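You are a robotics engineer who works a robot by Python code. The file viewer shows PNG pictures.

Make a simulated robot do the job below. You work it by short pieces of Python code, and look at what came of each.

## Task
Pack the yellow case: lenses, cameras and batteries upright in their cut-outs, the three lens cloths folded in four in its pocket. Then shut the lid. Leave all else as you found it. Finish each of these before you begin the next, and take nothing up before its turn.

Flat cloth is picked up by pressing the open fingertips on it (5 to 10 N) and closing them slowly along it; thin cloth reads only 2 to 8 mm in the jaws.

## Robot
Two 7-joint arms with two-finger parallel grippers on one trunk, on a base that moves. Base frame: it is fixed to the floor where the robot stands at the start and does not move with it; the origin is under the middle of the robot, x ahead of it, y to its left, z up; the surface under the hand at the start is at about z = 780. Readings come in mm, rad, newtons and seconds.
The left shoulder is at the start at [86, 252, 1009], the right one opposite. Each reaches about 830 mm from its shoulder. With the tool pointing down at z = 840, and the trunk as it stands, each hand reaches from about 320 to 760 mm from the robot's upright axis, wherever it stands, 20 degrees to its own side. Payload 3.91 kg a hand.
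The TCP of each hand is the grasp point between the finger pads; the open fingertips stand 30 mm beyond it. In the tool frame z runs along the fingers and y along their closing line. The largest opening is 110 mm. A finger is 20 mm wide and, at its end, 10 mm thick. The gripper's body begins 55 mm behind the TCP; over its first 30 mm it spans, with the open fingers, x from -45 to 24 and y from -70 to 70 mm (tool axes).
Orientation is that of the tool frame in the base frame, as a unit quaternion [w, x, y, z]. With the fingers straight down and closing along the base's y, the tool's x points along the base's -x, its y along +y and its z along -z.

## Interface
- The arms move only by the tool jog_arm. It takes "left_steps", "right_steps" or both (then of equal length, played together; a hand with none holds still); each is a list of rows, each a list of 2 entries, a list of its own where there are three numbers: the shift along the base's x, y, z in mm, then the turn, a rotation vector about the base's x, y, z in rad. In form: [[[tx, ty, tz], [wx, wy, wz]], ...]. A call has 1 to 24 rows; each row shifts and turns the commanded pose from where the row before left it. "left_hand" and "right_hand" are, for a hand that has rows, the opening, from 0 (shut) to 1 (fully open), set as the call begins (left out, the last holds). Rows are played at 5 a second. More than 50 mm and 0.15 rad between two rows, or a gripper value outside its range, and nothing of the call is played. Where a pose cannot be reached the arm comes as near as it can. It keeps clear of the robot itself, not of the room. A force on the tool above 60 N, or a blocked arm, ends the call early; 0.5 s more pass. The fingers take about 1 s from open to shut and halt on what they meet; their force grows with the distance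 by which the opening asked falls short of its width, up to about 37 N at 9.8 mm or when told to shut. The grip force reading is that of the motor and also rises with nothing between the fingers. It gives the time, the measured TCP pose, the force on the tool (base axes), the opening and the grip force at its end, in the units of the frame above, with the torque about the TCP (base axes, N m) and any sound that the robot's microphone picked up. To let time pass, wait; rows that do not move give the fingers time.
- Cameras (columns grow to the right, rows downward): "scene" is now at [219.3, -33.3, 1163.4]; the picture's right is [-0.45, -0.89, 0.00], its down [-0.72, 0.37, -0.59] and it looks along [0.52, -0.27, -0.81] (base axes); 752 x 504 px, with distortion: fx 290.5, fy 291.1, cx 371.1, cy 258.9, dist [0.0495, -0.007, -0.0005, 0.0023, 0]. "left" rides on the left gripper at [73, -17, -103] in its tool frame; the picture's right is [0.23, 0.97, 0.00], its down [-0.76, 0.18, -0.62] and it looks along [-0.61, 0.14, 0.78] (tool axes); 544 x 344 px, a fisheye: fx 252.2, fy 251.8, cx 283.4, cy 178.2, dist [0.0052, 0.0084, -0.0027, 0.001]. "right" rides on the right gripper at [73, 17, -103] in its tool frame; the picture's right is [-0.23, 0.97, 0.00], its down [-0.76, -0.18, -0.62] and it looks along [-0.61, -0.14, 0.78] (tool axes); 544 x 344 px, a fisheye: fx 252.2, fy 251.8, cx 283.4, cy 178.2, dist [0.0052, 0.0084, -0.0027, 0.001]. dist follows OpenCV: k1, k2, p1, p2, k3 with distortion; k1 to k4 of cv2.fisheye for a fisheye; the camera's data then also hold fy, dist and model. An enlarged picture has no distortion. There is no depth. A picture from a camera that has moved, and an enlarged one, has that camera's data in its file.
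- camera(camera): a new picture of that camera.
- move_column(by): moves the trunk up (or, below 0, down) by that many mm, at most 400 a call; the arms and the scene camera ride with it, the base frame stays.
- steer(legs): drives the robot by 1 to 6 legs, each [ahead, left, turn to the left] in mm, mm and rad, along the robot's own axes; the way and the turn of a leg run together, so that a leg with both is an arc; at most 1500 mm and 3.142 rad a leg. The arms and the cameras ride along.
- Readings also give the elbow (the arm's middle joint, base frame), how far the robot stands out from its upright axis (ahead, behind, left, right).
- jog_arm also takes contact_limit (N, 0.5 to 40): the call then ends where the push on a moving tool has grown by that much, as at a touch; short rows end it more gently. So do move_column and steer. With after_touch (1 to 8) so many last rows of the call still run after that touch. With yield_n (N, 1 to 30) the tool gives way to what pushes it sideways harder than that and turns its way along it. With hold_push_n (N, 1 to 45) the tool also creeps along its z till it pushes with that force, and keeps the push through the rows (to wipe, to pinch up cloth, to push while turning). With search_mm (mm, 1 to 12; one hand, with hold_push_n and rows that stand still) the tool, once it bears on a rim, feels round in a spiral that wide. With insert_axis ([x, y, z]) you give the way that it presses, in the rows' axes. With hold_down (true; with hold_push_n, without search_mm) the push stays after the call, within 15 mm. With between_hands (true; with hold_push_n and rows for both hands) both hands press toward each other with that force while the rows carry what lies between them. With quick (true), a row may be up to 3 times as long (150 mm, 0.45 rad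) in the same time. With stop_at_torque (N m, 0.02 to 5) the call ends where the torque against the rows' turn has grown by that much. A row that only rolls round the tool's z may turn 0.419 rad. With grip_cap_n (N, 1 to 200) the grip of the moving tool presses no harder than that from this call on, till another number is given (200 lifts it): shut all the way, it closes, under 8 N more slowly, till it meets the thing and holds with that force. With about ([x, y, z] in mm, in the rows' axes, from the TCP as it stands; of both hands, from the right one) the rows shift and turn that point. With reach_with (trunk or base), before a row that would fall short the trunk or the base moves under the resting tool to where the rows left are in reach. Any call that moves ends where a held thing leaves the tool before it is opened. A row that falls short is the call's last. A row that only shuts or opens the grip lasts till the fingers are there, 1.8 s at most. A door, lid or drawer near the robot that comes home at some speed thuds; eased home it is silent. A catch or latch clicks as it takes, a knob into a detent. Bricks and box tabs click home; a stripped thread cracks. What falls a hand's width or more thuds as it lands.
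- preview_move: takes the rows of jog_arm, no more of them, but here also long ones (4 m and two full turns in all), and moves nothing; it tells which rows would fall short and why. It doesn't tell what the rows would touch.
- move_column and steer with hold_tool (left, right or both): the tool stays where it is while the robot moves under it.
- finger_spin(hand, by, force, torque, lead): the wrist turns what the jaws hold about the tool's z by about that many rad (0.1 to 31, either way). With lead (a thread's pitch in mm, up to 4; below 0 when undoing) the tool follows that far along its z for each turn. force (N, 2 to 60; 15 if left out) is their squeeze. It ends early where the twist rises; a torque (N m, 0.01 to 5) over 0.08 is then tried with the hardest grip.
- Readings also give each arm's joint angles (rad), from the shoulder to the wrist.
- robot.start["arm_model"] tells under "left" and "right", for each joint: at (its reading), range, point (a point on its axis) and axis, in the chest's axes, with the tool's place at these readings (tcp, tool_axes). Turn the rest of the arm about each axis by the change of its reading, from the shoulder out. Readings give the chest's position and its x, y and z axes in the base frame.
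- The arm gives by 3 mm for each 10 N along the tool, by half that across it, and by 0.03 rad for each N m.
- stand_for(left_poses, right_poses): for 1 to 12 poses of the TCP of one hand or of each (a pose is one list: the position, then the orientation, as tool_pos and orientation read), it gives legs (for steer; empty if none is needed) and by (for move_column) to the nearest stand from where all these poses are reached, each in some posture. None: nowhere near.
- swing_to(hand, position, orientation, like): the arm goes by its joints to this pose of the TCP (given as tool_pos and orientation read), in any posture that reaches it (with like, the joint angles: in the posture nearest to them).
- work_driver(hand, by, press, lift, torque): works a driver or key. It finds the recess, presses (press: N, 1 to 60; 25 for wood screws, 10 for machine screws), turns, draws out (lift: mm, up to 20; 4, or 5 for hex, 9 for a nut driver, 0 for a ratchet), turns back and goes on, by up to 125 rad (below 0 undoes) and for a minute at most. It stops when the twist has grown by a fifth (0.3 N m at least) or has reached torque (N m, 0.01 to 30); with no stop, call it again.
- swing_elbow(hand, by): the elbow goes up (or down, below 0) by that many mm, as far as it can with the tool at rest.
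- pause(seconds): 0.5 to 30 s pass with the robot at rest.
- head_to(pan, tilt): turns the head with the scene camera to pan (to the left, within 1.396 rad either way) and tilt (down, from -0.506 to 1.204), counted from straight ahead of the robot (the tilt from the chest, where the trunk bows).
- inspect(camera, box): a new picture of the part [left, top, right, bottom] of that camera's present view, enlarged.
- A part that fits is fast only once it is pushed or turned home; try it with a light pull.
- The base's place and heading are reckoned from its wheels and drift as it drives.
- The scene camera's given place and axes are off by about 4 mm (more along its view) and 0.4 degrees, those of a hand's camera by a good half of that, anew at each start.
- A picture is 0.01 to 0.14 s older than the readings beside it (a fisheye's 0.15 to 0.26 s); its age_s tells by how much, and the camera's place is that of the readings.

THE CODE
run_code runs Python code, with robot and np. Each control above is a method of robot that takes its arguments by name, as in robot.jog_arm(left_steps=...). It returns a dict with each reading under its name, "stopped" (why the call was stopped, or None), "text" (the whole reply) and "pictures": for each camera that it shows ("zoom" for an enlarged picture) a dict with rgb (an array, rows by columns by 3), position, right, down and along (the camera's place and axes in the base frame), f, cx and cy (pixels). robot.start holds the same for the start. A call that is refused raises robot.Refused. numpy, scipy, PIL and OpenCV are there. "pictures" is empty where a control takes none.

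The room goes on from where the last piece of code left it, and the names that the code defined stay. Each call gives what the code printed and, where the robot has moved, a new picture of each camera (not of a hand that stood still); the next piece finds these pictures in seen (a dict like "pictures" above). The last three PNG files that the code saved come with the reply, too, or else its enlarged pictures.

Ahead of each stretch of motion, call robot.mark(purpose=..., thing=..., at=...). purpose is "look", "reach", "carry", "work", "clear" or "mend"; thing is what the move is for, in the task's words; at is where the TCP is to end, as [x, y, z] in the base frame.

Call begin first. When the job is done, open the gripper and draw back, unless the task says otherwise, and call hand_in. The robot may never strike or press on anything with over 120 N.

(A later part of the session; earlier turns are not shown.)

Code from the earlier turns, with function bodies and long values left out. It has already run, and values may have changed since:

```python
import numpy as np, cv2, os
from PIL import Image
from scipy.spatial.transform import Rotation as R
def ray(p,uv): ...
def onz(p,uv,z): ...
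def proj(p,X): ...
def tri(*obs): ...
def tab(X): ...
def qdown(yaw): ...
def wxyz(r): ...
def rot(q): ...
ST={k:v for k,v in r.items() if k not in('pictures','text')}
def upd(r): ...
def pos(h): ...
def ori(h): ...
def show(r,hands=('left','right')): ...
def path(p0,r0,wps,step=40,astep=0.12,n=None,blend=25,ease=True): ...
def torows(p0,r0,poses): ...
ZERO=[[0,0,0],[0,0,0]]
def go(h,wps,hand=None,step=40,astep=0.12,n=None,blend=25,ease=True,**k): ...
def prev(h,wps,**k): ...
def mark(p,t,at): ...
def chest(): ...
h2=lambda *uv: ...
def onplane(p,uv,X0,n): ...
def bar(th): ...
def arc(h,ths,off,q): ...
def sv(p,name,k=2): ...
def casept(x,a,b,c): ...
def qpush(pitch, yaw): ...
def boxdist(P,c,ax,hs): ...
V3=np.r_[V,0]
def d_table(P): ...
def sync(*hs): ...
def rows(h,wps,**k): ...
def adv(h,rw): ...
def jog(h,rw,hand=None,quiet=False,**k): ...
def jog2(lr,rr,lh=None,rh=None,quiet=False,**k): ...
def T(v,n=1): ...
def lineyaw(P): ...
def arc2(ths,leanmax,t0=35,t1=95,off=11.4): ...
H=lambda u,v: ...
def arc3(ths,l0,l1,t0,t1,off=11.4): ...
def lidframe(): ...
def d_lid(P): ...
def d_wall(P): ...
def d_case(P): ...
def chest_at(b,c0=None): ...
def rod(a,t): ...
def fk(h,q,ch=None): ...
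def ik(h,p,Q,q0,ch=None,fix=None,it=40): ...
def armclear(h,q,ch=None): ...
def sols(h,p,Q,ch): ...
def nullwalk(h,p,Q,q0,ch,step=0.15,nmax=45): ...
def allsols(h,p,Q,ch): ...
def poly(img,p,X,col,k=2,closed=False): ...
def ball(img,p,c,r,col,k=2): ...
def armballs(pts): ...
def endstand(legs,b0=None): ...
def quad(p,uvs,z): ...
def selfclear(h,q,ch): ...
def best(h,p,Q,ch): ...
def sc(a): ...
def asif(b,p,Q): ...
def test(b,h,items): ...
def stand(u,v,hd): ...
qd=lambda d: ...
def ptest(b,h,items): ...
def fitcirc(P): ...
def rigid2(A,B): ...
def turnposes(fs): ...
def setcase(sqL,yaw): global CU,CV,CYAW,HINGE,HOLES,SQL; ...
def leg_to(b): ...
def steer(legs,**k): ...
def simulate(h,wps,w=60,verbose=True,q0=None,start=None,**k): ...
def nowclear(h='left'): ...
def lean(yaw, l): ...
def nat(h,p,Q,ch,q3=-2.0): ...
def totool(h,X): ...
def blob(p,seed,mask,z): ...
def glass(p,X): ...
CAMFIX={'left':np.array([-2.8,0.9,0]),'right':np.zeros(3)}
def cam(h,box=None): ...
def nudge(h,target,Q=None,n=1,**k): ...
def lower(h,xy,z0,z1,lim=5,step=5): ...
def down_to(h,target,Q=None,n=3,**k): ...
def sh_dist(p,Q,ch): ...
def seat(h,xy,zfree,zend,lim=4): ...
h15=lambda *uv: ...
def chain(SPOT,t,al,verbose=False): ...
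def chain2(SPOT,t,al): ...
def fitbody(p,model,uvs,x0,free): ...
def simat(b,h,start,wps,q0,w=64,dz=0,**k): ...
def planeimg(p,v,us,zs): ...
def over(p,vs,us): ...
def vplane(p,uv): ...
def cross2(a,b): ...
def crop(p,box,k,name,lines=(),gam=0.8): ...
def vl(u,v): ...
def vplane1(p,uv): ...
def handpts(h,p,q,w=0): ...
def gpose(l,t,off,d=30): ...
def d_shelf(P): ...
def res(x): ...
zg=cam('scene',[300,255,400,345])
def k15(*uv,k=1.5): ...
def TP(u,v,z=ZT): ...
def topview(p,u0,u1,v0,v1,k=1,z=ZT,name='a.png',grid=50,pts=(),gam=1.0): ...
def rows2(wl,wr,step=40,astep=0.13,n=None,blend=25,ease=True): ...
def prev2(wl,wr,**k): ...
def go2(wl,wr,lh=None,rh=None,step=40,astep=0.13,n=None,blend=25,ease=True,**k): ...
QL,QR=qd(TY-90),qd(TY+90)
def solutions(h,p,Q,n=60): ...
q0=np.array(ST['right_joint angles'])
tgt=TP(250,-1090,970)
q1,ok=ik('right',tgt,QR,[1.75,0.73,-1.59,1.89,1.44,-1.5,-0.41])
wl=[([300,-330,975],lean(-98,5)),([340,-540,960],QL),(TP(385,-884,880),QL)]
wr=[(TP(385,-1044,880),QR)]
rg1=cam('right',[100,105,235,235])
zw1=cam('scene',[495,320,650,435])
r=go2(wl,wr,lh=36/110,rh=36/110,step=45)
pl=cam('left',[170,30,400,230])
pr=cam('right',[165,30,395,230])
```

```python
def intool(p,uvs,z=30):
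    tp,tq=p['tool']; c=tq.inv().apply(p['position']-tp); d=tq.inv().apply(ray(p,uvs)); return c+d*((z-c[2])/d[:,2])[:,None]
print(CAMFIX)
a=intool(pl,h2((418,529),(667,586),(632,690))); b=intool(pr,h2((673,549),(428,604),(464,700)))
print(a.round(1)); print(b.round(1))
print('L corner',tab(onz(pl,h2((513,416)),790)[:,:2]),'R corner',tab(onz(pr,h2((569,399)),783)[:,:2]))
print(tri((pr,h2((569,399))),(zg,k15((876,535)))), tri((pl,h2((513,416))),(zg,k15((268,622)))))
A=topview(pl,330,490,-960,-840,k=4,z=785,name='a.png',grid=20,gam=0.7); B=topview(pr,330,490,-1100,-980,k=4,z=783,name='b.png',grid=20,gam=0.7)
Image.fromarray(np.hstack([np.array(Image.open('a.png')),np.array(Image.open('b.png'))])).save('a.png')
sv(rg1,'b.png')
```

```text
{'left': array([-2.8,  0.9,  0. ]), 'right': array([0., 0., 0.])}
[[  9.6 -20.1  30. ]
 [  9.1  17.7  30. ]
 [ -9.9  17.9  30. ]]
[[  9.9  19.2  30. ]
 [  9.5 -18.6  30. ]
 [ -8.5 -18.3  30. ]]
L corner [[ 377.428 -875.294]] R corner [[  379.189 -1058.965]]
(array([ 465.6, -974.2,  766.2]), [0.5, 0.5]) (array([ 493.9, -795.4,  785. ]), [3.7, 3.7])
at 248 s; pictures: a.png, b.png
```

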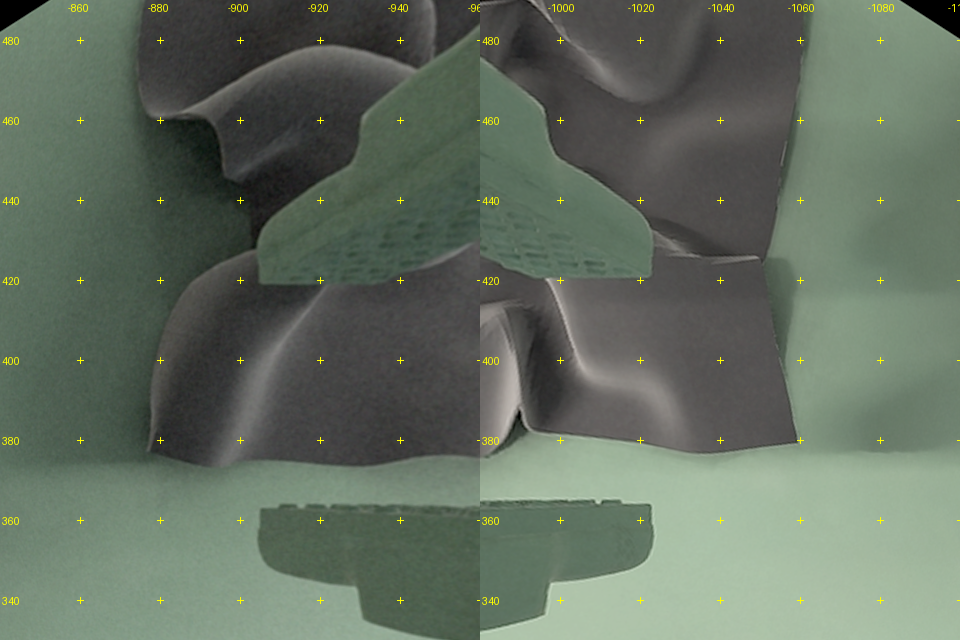

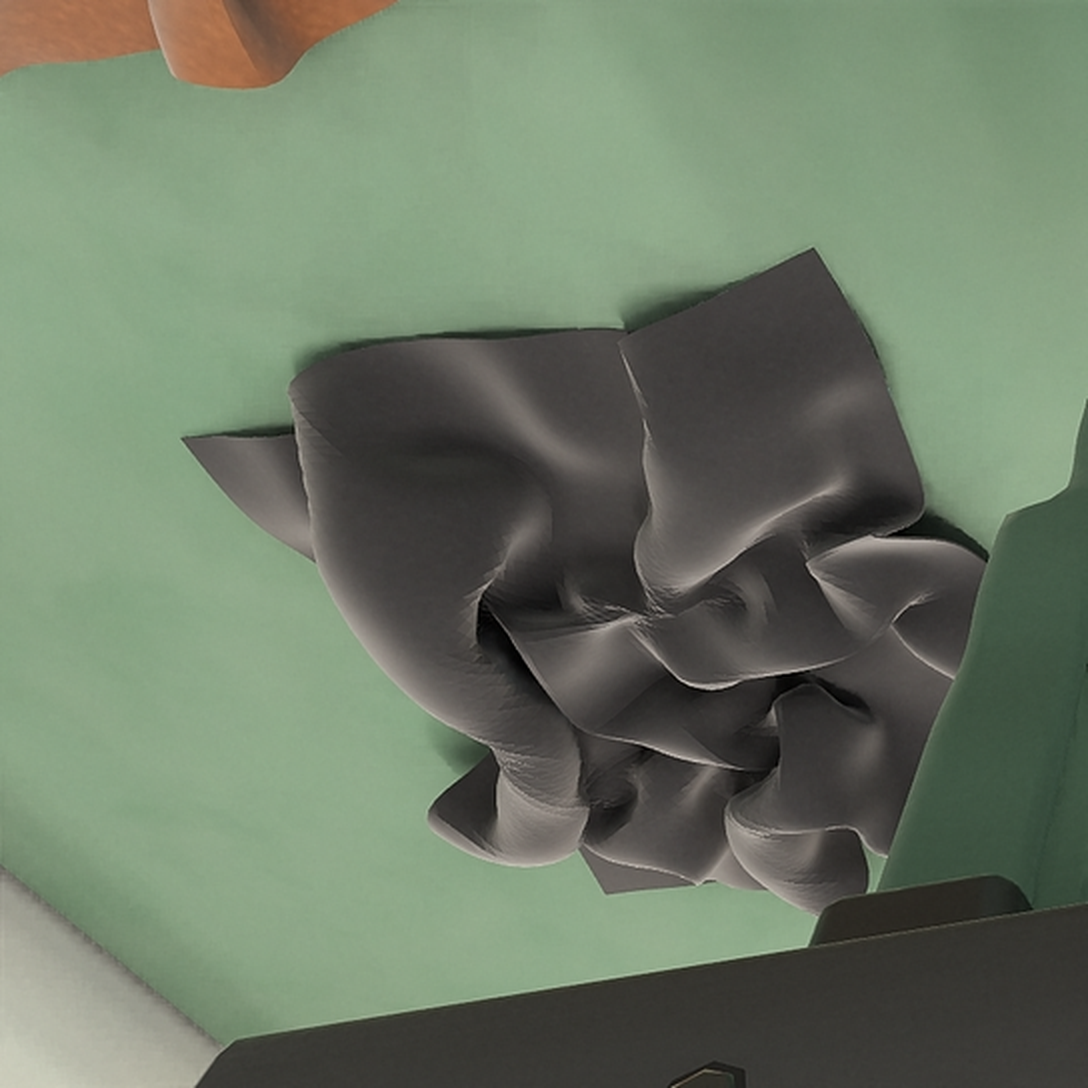

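```python
print(tri((pr,h2((569,399))),(rg1,h2((815,248)))))
def down2(tl,tr,n=3,lh=None,rh=None,Ql=None,Qr=None,**k):
    f=np.array({1:[1],2:[.6,.4],3:[.35,.4,.25],4:[.25,.35,.25,.15]}[n]); g=np.array({1:[1],2:[1,0],3:[.7,.3,0],4:[.6,.4,0,0]}[n]); R2=[]
    for h,t,Q in(('left',tl,Ql),('right',tr,Qr)):
        d=np.array(t,float)-pos(h); wv=(Q*ori(h).inv()).as_rotvec() if Q is not None else np.zeros(3)
        R2.append([[[float(d[0]*b),float(d[1]*b),float(d[2]*a)],list(map(float,wv*b))] for a,b in zip(f,g)])
    return jog2(*R2,lh,rh,**k)
def uvz(h): p=pos(h); return np.r_[tab(p[None,:2])[0],p[2]].round(1)
r=down2(TP(398,-888,820),TP(401,-1044,820),lh=32/110,rh=32/110,Ql=QL,Qr=QR)
r=jog2([ZERO]*5,[ZERO]*5,hold_push_n=6)
print(uvz('left'),uvz('right'))
pl=cam('left',[190,50,390,220]); pr=cam('right',[180,50,380,220]); sv(np.hstack([pl['rgb'],pr['rgb']]),'a.png',k=1.5)
```

```text
(array([ 464.5, -977. ,  779.8]), [0.6, 0.6])
t 249.3 stopped: None
left [ 513.  -813.3  820.7] z [-0.002 -0.001 -1.   ] yaw -100.3 F [-0.4, 0.6, 2.6] T [-0.09, -0.11, 0.01] w 31.8 g 0.1 q [1.566, -0.195, -1.752, 0.365, 1.571, -1.244, -0.977] elb [284.1, -631.1, 1109.0]
right [ 488.3 -968.1  819.9] z [-0.001  0.002 -1.   ] yaw 79.9 F [-0.1, -0.1, 0.0] T [0.02, -0.01, 0.0] w 31.8 g 0.0 q [1.536, 0.192, -1.58, 0.799, 1.379, -1.288, -0.944] elb [212.0, -1070.1, 1100.9]
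  > left joints allow a turn about the tool's z of: [1.92, -4.014]
  > right joints allow a turn about the tool's z of: [4.014, -1.92]
t 250.6 stopped: None
left [ 515.4 -812.2  819.9] z [ 0.006 -0.001 -1.   ] yaw -100.2 F [1.5, 1.4, 4.9] T [-0.12, -0.14, 0.01] w 32.0 g 0.8 q [1.56, -0.213, -1.751, 0.325, 1.569, -1.239, -0.998] elb [281.0, -636.2, 1107.9]
right [ 488.4 -967.4  807.7] z [-0.001  0.002 -1.   ] yaw 79.9 F [-0.1, 0.0, 0.5] T [0.01, -0.02, 0.01] w 31.8 g 0.0 q [1.517, 0.173, -1.578, 0.756, 1.374, -1.267, -0.965] elb [212.0, -1062.9, 1094.9]
  > left joints allow a turn about the tool's z of: [1.92, -4.014]
  > right joints allow a turn about the tool's z of: [4.014, -1.92]
[ 399.9 -886.2  819.9] [  401.1 -1043.7   807.7]
at 251 s; pictures: scene, right, left, a.png
```

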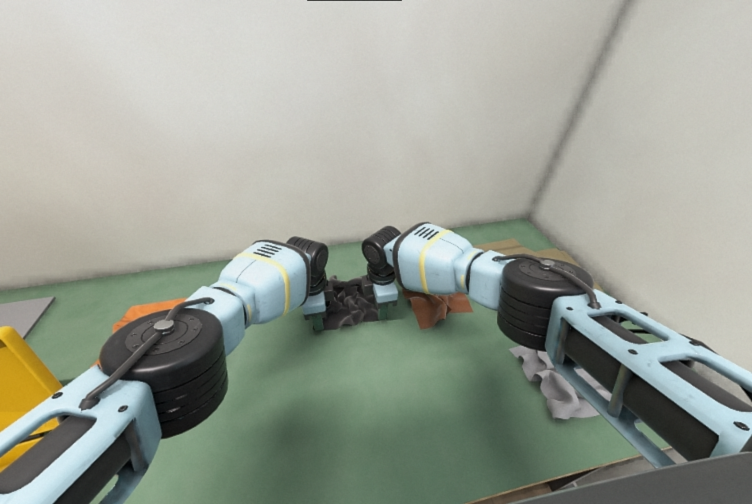

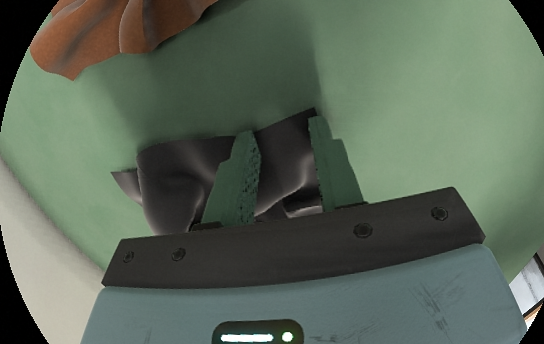

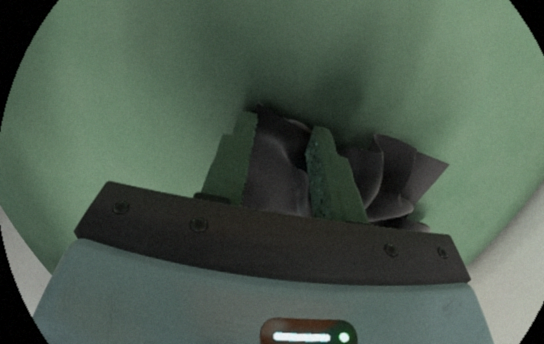

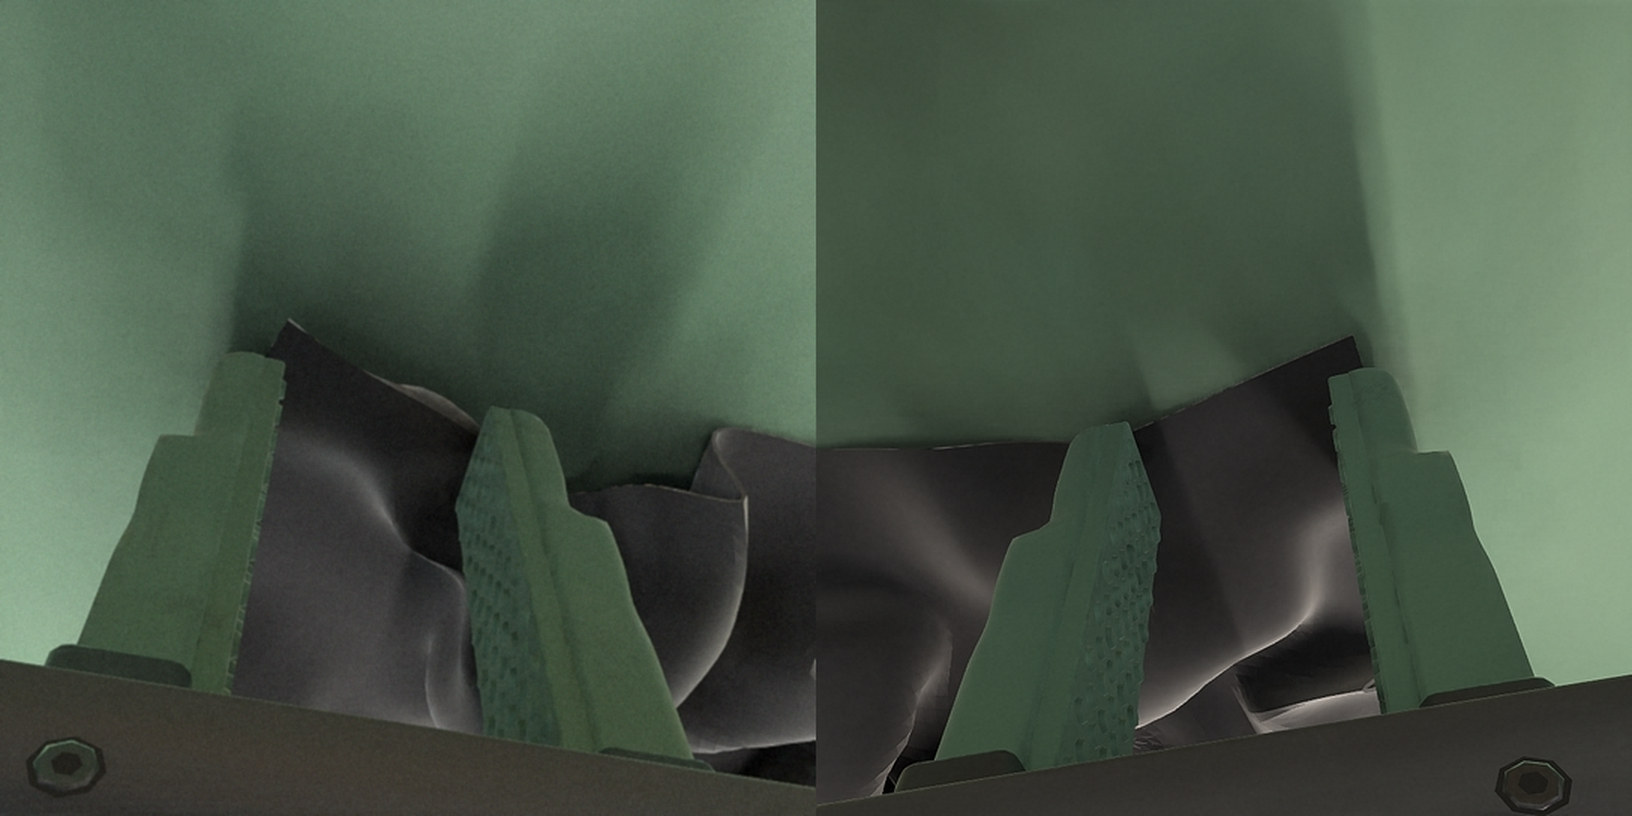

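```python
r=jog2([ZERO]*4,[ZERO]*4,hold_push_n=7)
print(uvz('left'),uvz('right'))
if ST['right_wrist_force'][2]>4 and ST['left_wrist_force'][2]>4:
    mark('work','grey lens cloth',pos('left'))
    r=jog2([ZERO]*6,[ZERO]*6,lh=0,rh=0,hold_push_n=7,grip_cap_n=7.5)
    print(uvz('left'),uvz('right'))
def both(boxl=[190,50,390,220],boxr=[180,50,380,220],name='a.png',k=1.5,gam=0.75):
    global pl,pr
    pl=cam('left',boxl); pr=cam('right',boxr); a=np.hstack([pl['rgb'],pr['rgb']]); sv((255*(a/255.)**gam).astype(np.uint8),name,k=k)
both()
```

```text
t 251.8 stopped: None
left [ 514.6 -813.1  819.6] z [ 0.006 -0.001 -1.   ] yaw -100.3 F [1.4, 1.1, 7.3] T [-0.14, -0.21, 0.01] w 32.0 g 1.1 q [1.559, -0.218, -1.749, 0.314, 1.569, -1.239, -1.004] elb [280.1, -637.9, 1108.2]
right [ 488.3 -968.1  803.2] z [ 0.004  0.001 -1.   ] yaw 79.9 F [-1.7, -1.0, 8.4] T [0.03, -0.15, -0.01] w 31.5 g 0.0 q [1.508, 0.164, -1.574, 0.735, 1.368, -1.257, -0.976] elb [211.0, -1059.9, 1092.8]
  > left joints allow a turn about the tool's z of: [1.92, -4.014]
  > right joints allow a turn about the tool's z of: [4.014, -1.92]
[ 399.3 -887.2  819.6] [  401.1 -1044.4   803.2]
t 254.4 stopped: None
left [ 512.2 -813.5  812.3] z [-0.003 -0.003 -1.   ] yaw -100.3 F [-0.8, 0.3, 7.7] T [-0.13, -0.02, 0.0] w 6.0 g 7.9 q [1.534, -0.272, -1.733, 0.199, 1.573, -1.234, -1.068] elb [268.8, -653.1, 1103.0]
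right [ 489.4 -968.2  803. ] z [ 0.012  0.005 -1.   ] yaw 79.6 F [2.4, -1.1, 7.3] T [-0.03, -0.11, 0.0] w 0.0 g 21.7 q [1.506, 0.168, -1.571, 0.744, 1.361, -1.25, -0.965] elb [210.9, -1060.9, 1091.9]
  > left hand out of reach, approached as far as the arm can: row 2 (row 2: the arm is stretched; short by 0.0 mm and 0.0 rad)
  > left joints allow a turn about the tool's z of: [0.698, 0.0]
  > right joints allow a turn about the tool's z of: [4.014, -1.92]
[ 397.  -888.   812.3] [  402.2 -1044.3   803. ]
at 254 s; pictures: scene, right, left, a.png
```

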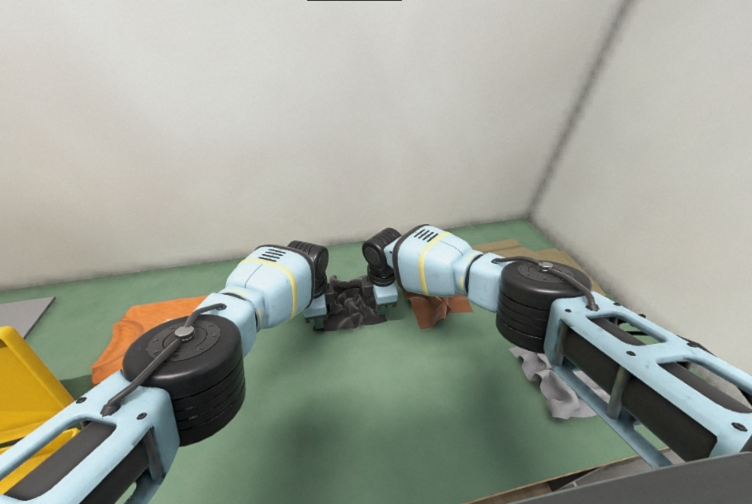

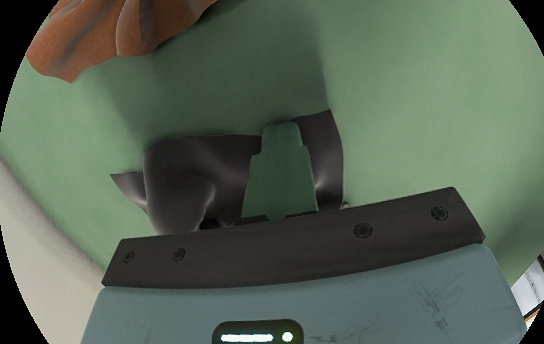

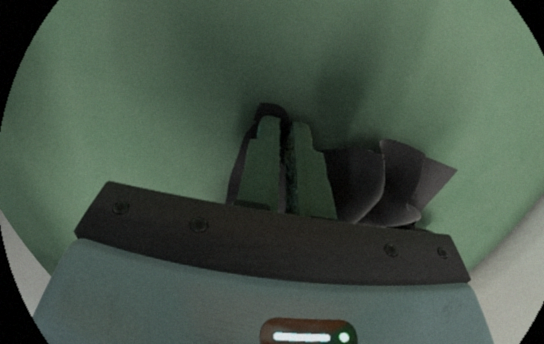

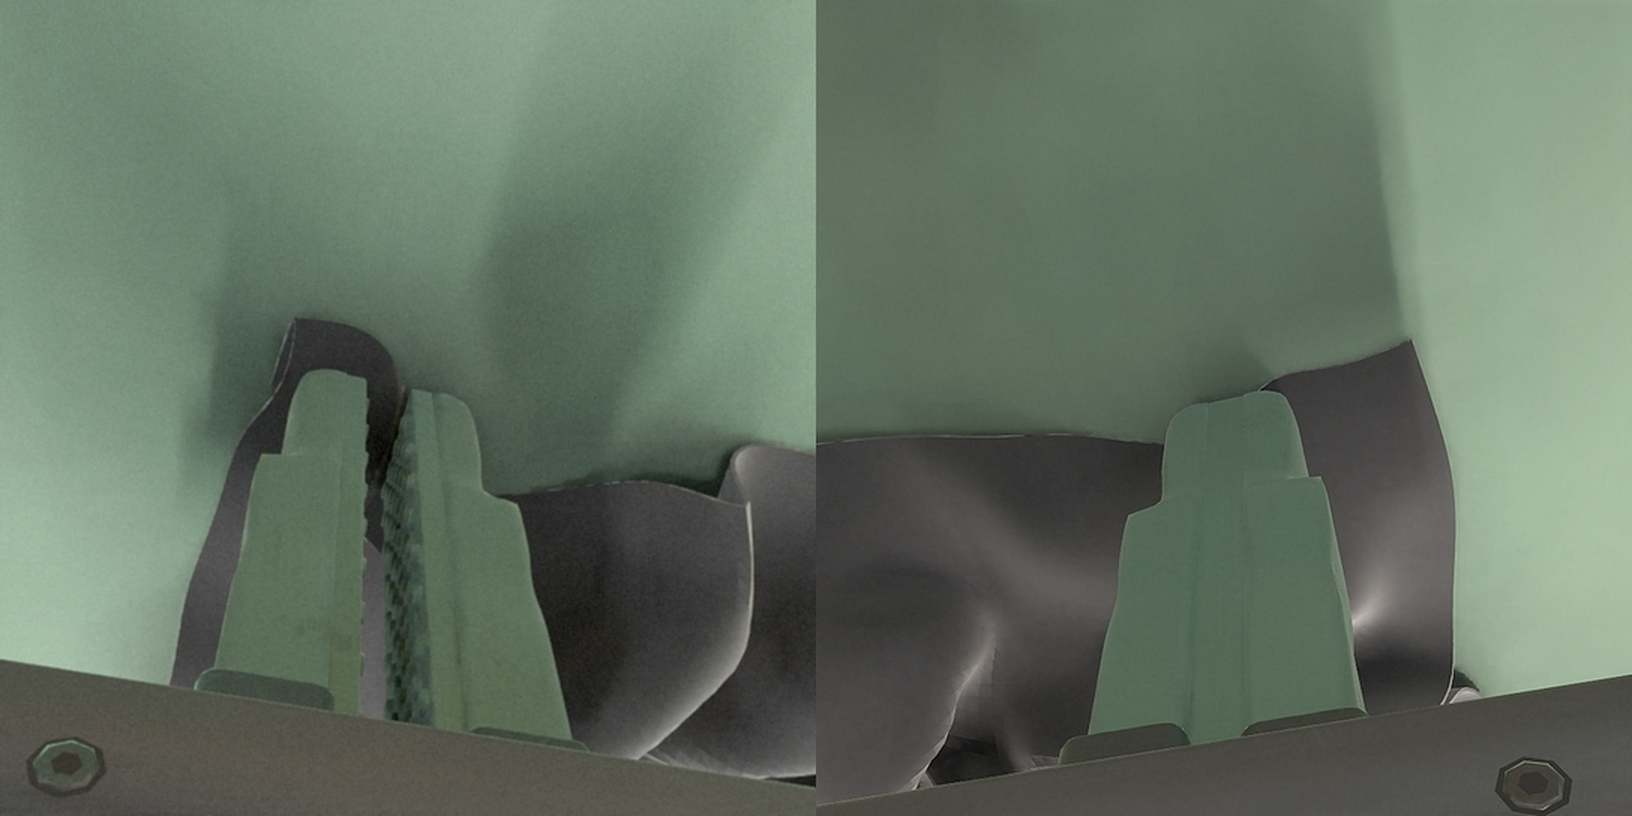

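```python
z=cam('scene',[300,270,410,345]); sv((255*(z['rgb']/255.)**0.75).astype(np.uint8),'b.png',k=2)
def moved(p,P,Q):
    tp,tq=p['tool']; D=Q*tq.inv(); q=dict(p); q['position']=P+D.apply(p['position']-tp)
    for k in('right','down','along'): q[k]=D.apply(p[k])
    return q
p807=moved(pr,np.array([488.4,-967.4,807.7]),qd(79.9))
print(tri((p807,k15((1353-816,336))),(rg1,h2((815,248)))))
print(tab(onz(pr,k15((1411-816,339),(1453-816,480),(1452-816,690)),776)[:,:2]))
```

```text
(array([ 464.2, -977.9,  779. ]), [1.7, 1.7])
[[  371.838 -1058.913]
 [  367.699 -1032.202]
 [  372.1    -981.426]]
at 254 s; pictures: b.png
```

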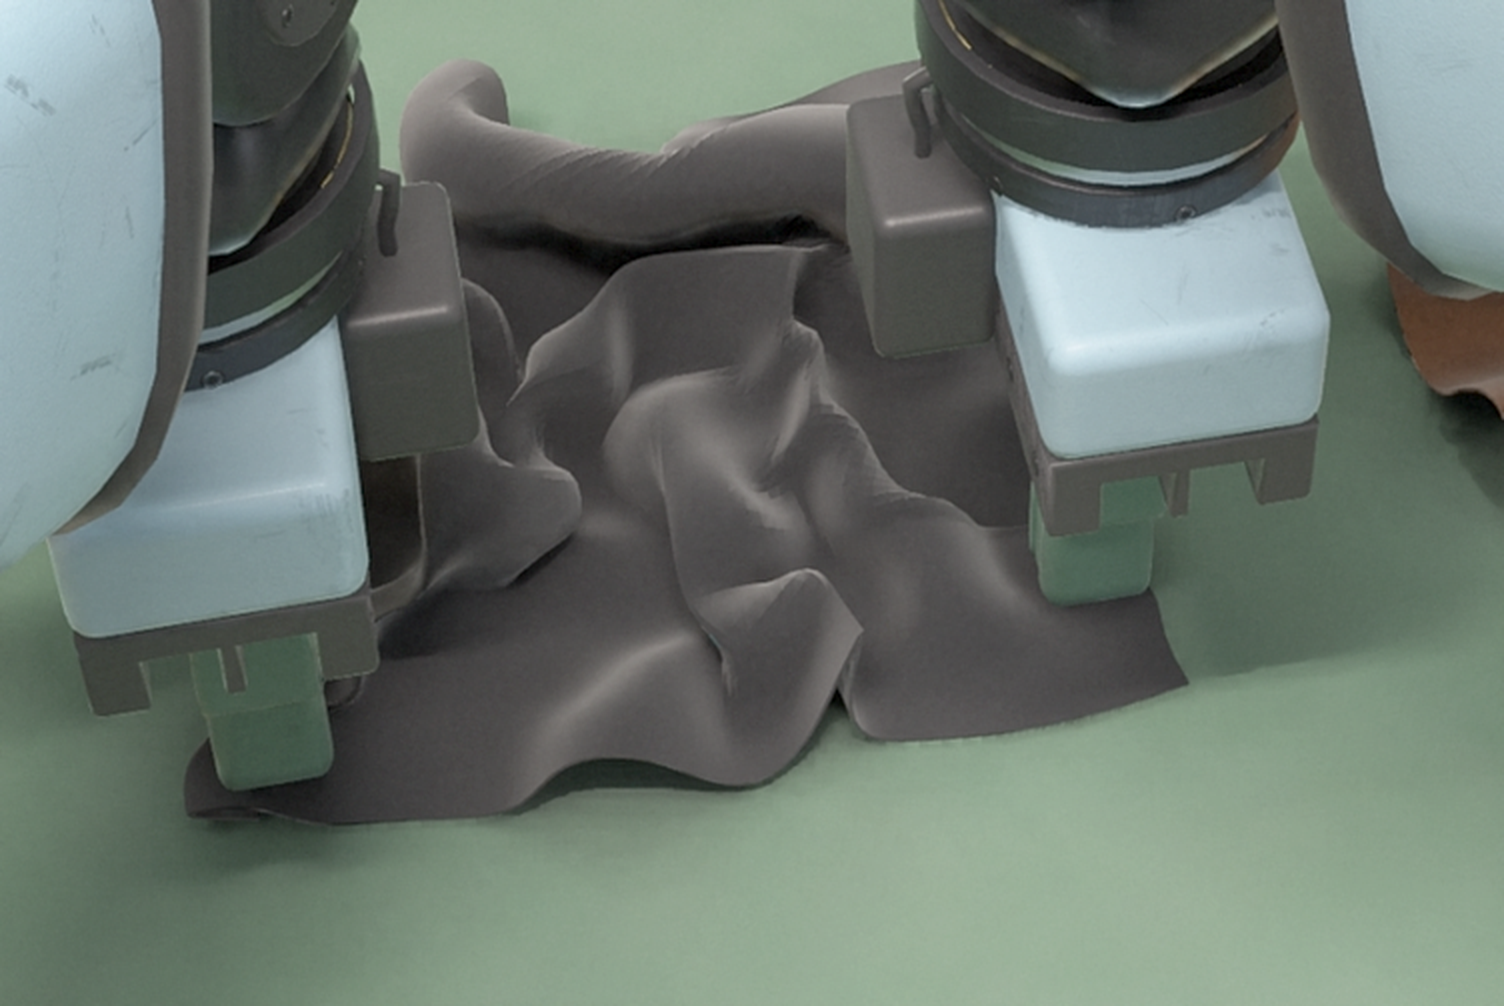

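```python
mark('mend','grey lens cloth',TP(395,-1044,803))
r=jog('right',[[[0,0,14.],[0,0,0]],[[0,0,14.],[0,0,0]]],quiet=True)
r=jog('right',[ZERO],hand=32/110)
pr=cam('right',[170,30,380,220]); sv((255*(pr['rgb']/255.)**0.7).astype(np.uint8),'a.png')
z=cam('scene',[330,285,410,335]); sv((255*(z['rgb']/255.)**0.7).astype(np.uint8),'b.png',k=1.5)
_=topview(pr,340,470,-1090,-970,k=6,z=778,name='c.png',grid=10,gam=0.6)
```

```text
t 256.7 stopped: None
right [ 488.7 -967.5  827. ] z [-0.003  0.01  -1.   ] yaw 79.6 F [0.2, -0.2, 0.4] T [0.02, 0.03, 0.0] w 32.0 g 0.0 q [1.538, 0.199, -1.553, 0.813, 1.368, -1.307, -0.937] elb [212.2, -1072.1, 1102.8]
  > right joints allow a turn about the tool's z of: [4.014, -2.094]
at 257 s; pictures: scene, right, a.png, b.png, c.png
```

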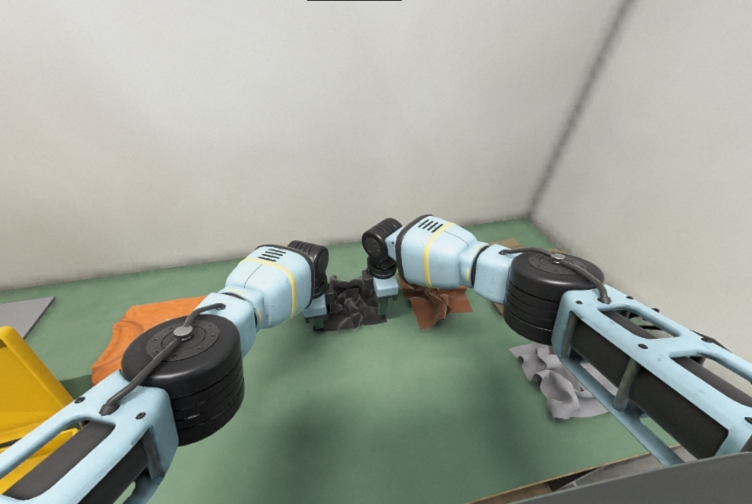

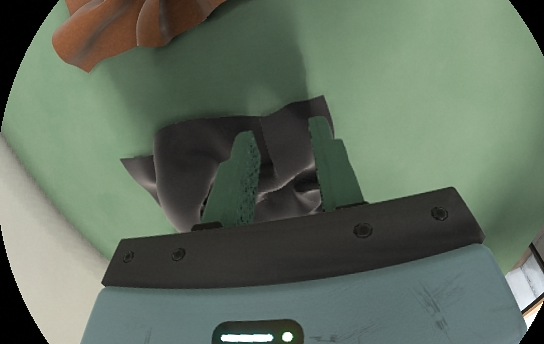

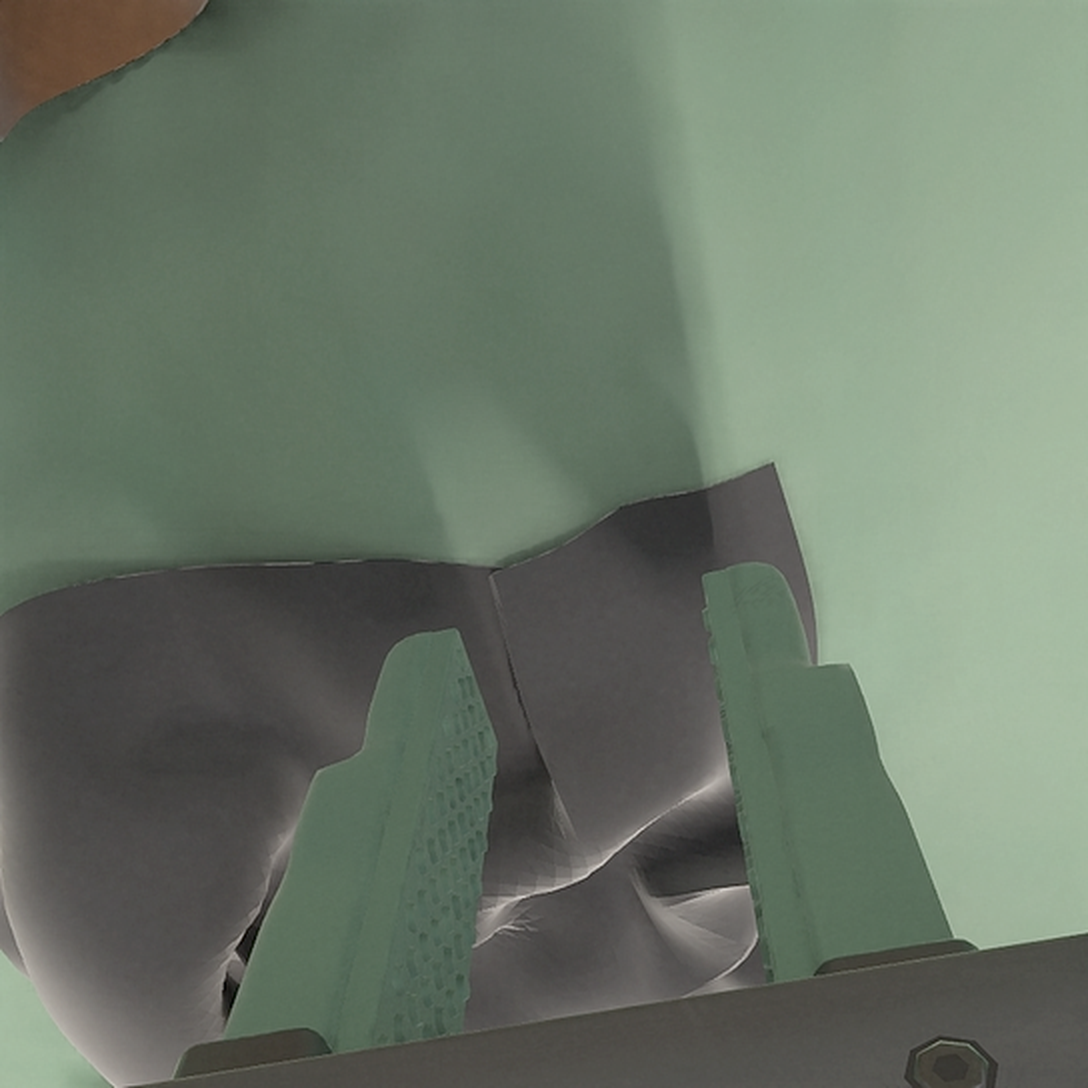

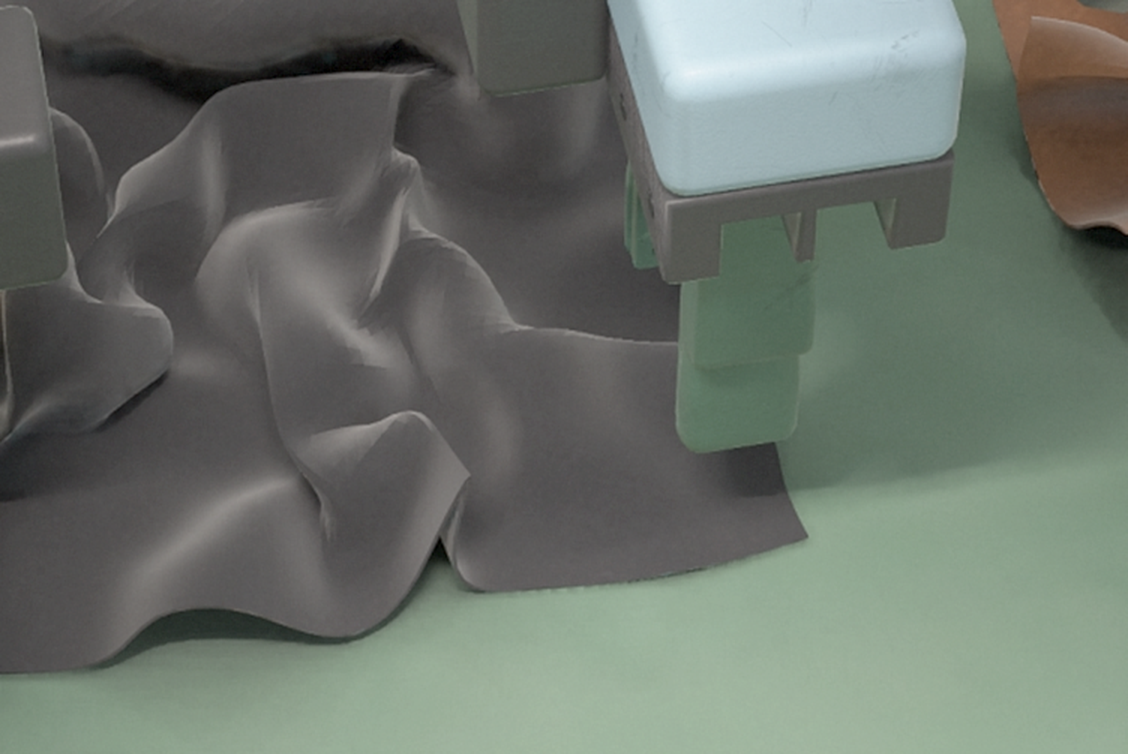

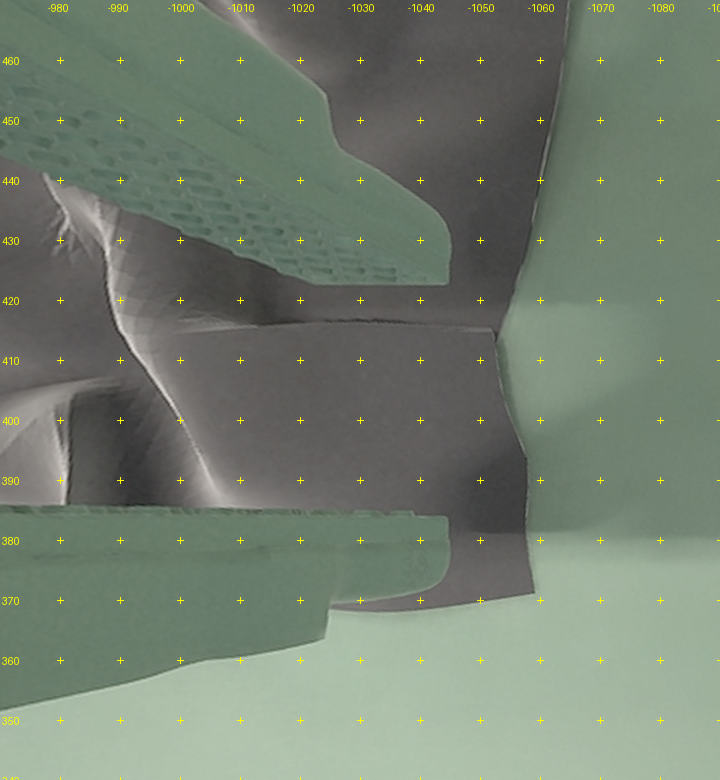

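```python
def load(h,F0=(0,0,0),T0_=(0,0,0)):
    F=np.array(ST[h+'_wrist_force'])-F0; Tq=np.array(ST[h+'_ft_torque'])-T0_
    rx=(-0.03*F[0]-Tq[1])/F[2]; ry=(Tq[0]-0.03*F[1])/F[2]; c=ori(h).inv().apply([rx*1000,ry*1000,0])
    print(h,'Fz',F[2].round(1),'centre of load in tool x,y',c[:2].round(1),'uvz',uvz(h),'w',ST[h+'_gripper_width'],'g',ST[h+'_grasp_force'])
Z0R=(np.array(ST['right_wrist_force']),np.array(ST['right_ft_torque']))
r=down_to('right',TP(404,-1046,808),QR,n=2,hand=48/110,quiet=True)
r=jog('right',[ZERO]*5,hold_push_n=8,quiet=True); load('right',*Z0R)
pr=cam('right',[150,40,400,230]); sv((255*(pr['rgb']/255.)**0.7).astype(np.uint8),'a.png')
```

```text
right Fz 9.3 centre of load in tool x,y [-3.  11.5] uvz [  403.9 -1046.5   802.6] w 48.0 g 0.0
at 259 s; pictures: scene, right, a.png
```

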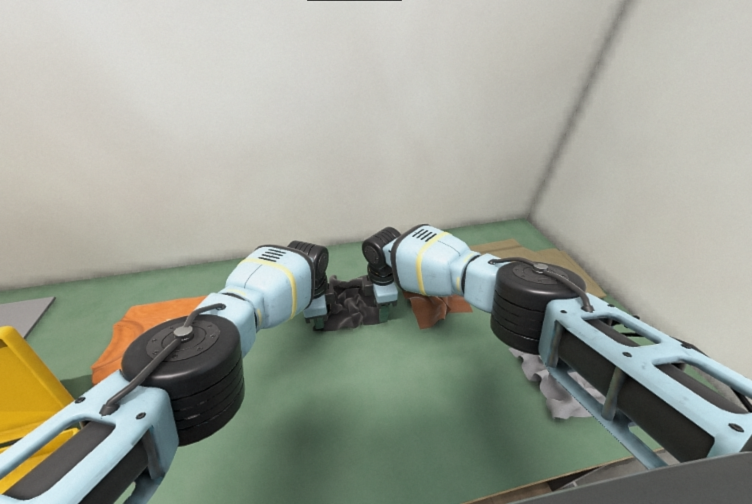

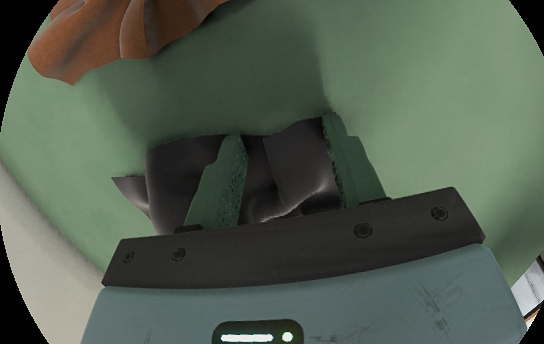

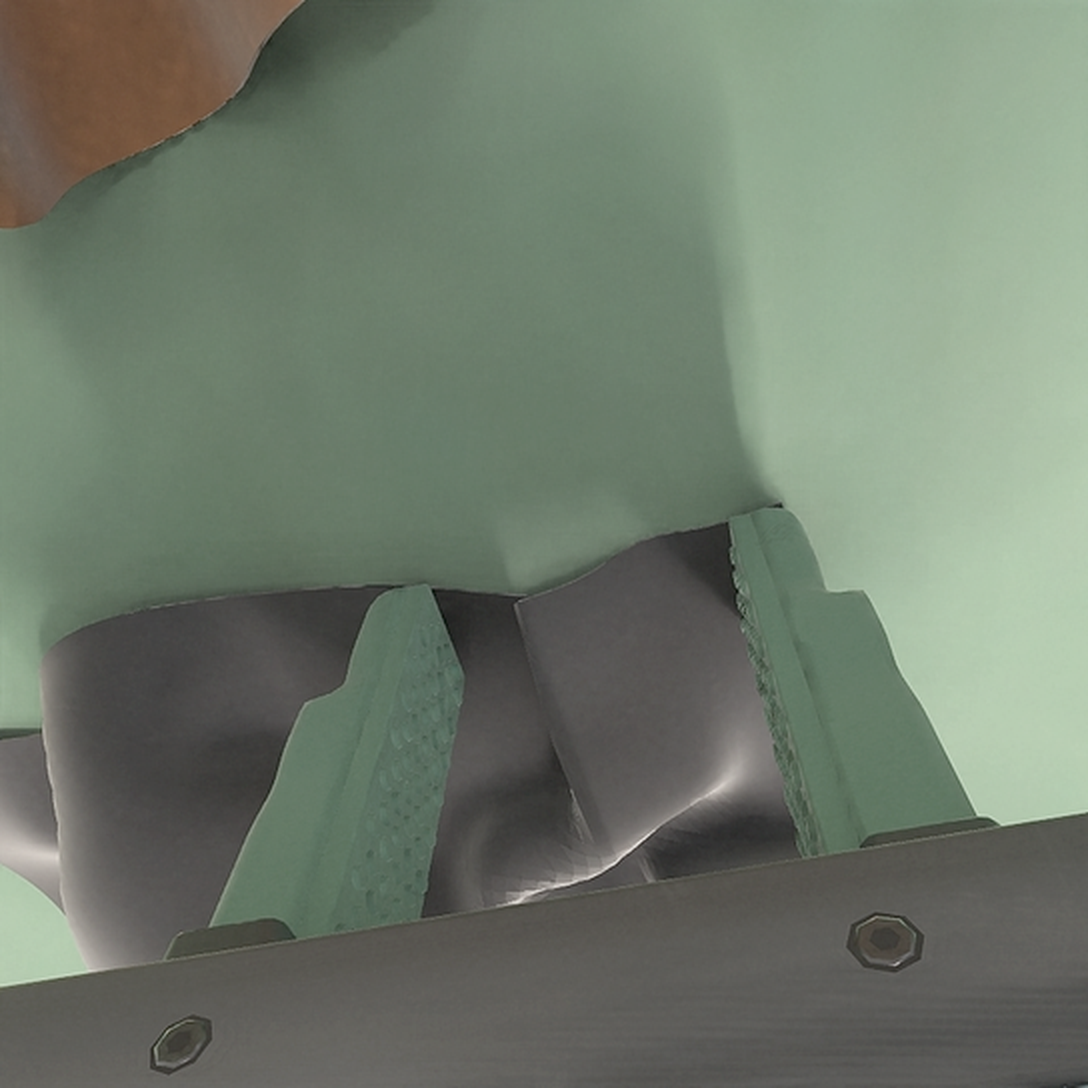

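```python
r=jog('right',[ZERO]*4,hand=88/110,hold_push_n=7,quiet=True); load('right',*Z0R)
pr=cam('right',[130,40,420,230]); sv((255*(pr['rgb']/255.)**0.7).astype(np.uint8),'a.png')
```

```text
right Fz 6.3 centre of load in tool x,y [-4.  35.6] uvz [  405.1 -1045.8   802.7] w 87.5 g 0.0
at 260 s; pictures: scene, right, a.png
```

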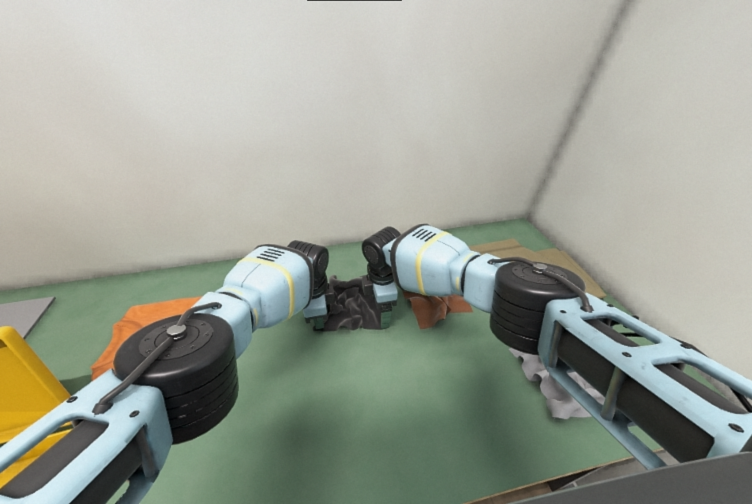

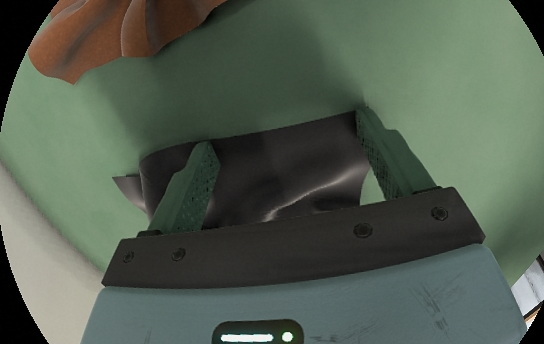

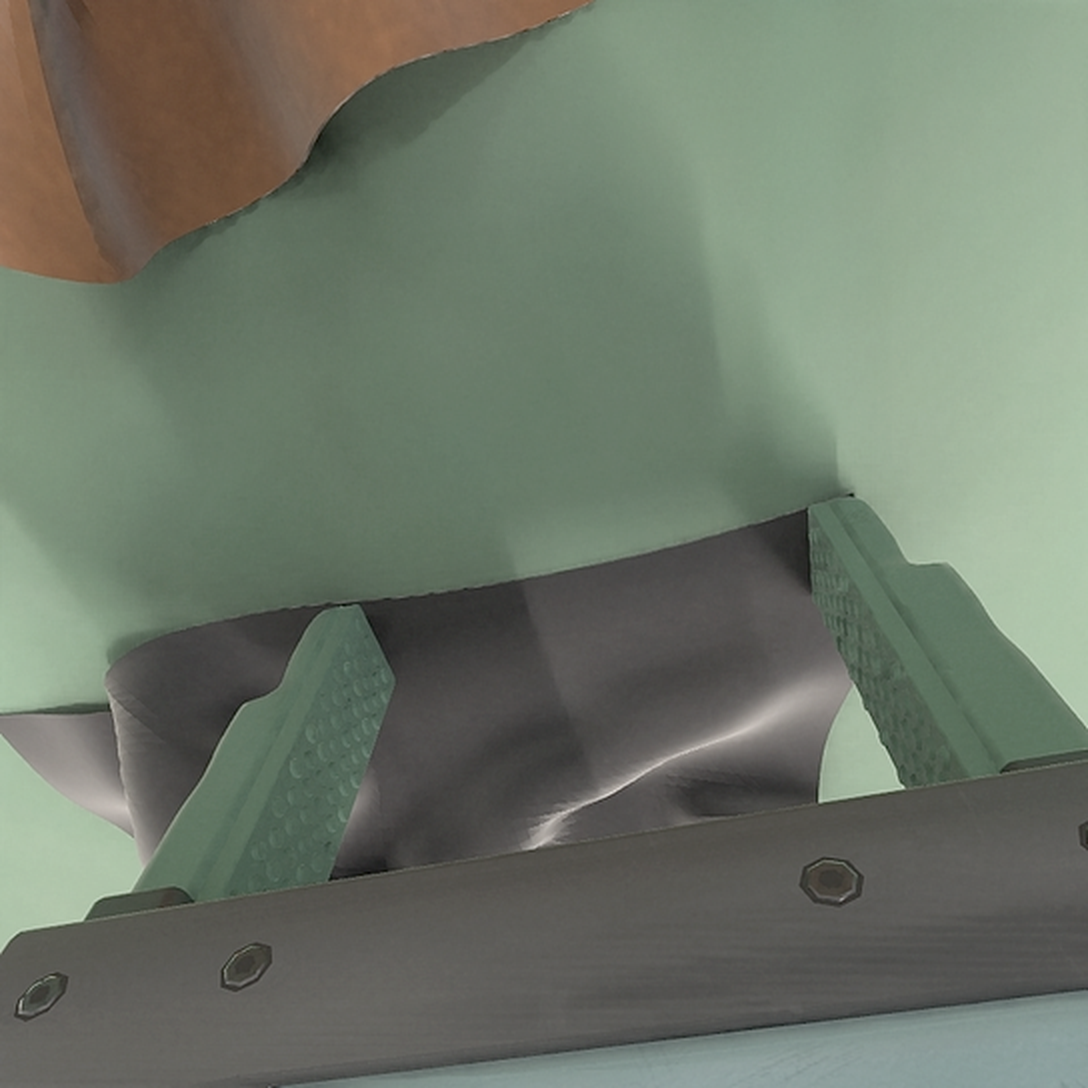

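```python
sync('right')
r=jog('right',[[[0,0,9.],[0,0,0]]],quiet=True)
QR1=R.from_rotvec(V3*0.006)*QR   # far finger a little lower
print((QR1.apply([0,-30,30])-QR1.apply([0,30,30])).round(2))
d=TP(384,-1046,807)-pos('right'); wv=(QR1*ori('right').inv()).as_rotvec()
r=jog('right',[[[float(d[0]),float(d[1]),0.],list(map(float,wv))],[[0,0,float(d[2])],[0,0,0]]],hand=46/110,quiet=True)
Z0R=(np.array(ST['right_wrist_force']),np.array(ST['right_ft_torque'])); print(Z0R)
r=jog('right',[ZERO]*4,hold_push_n=8,quiet=True); load('right',*Z0R); print(ori('right').apply([0,0,1]))
pr=cam('right',[150,40,400,230]); sv((255*(pr['rgb']/255.)**0.7).astype(np.uint8),'a.png',k=1.5)
```

```text
[ 59.03 -10.73  -0.36]
(array([-0.1,  0.2,  0. ]), array([-0.02, -0.02,  0.  ]))
right Fz 9.2 centre of load in tool x,y [-4.3  4.2] uvz [  384.8 -1044.8   802.8] w 46.5 g 1.3
[ 0.  0. -1.]
at 264 s; pictures: scene, right, left, a.png
```

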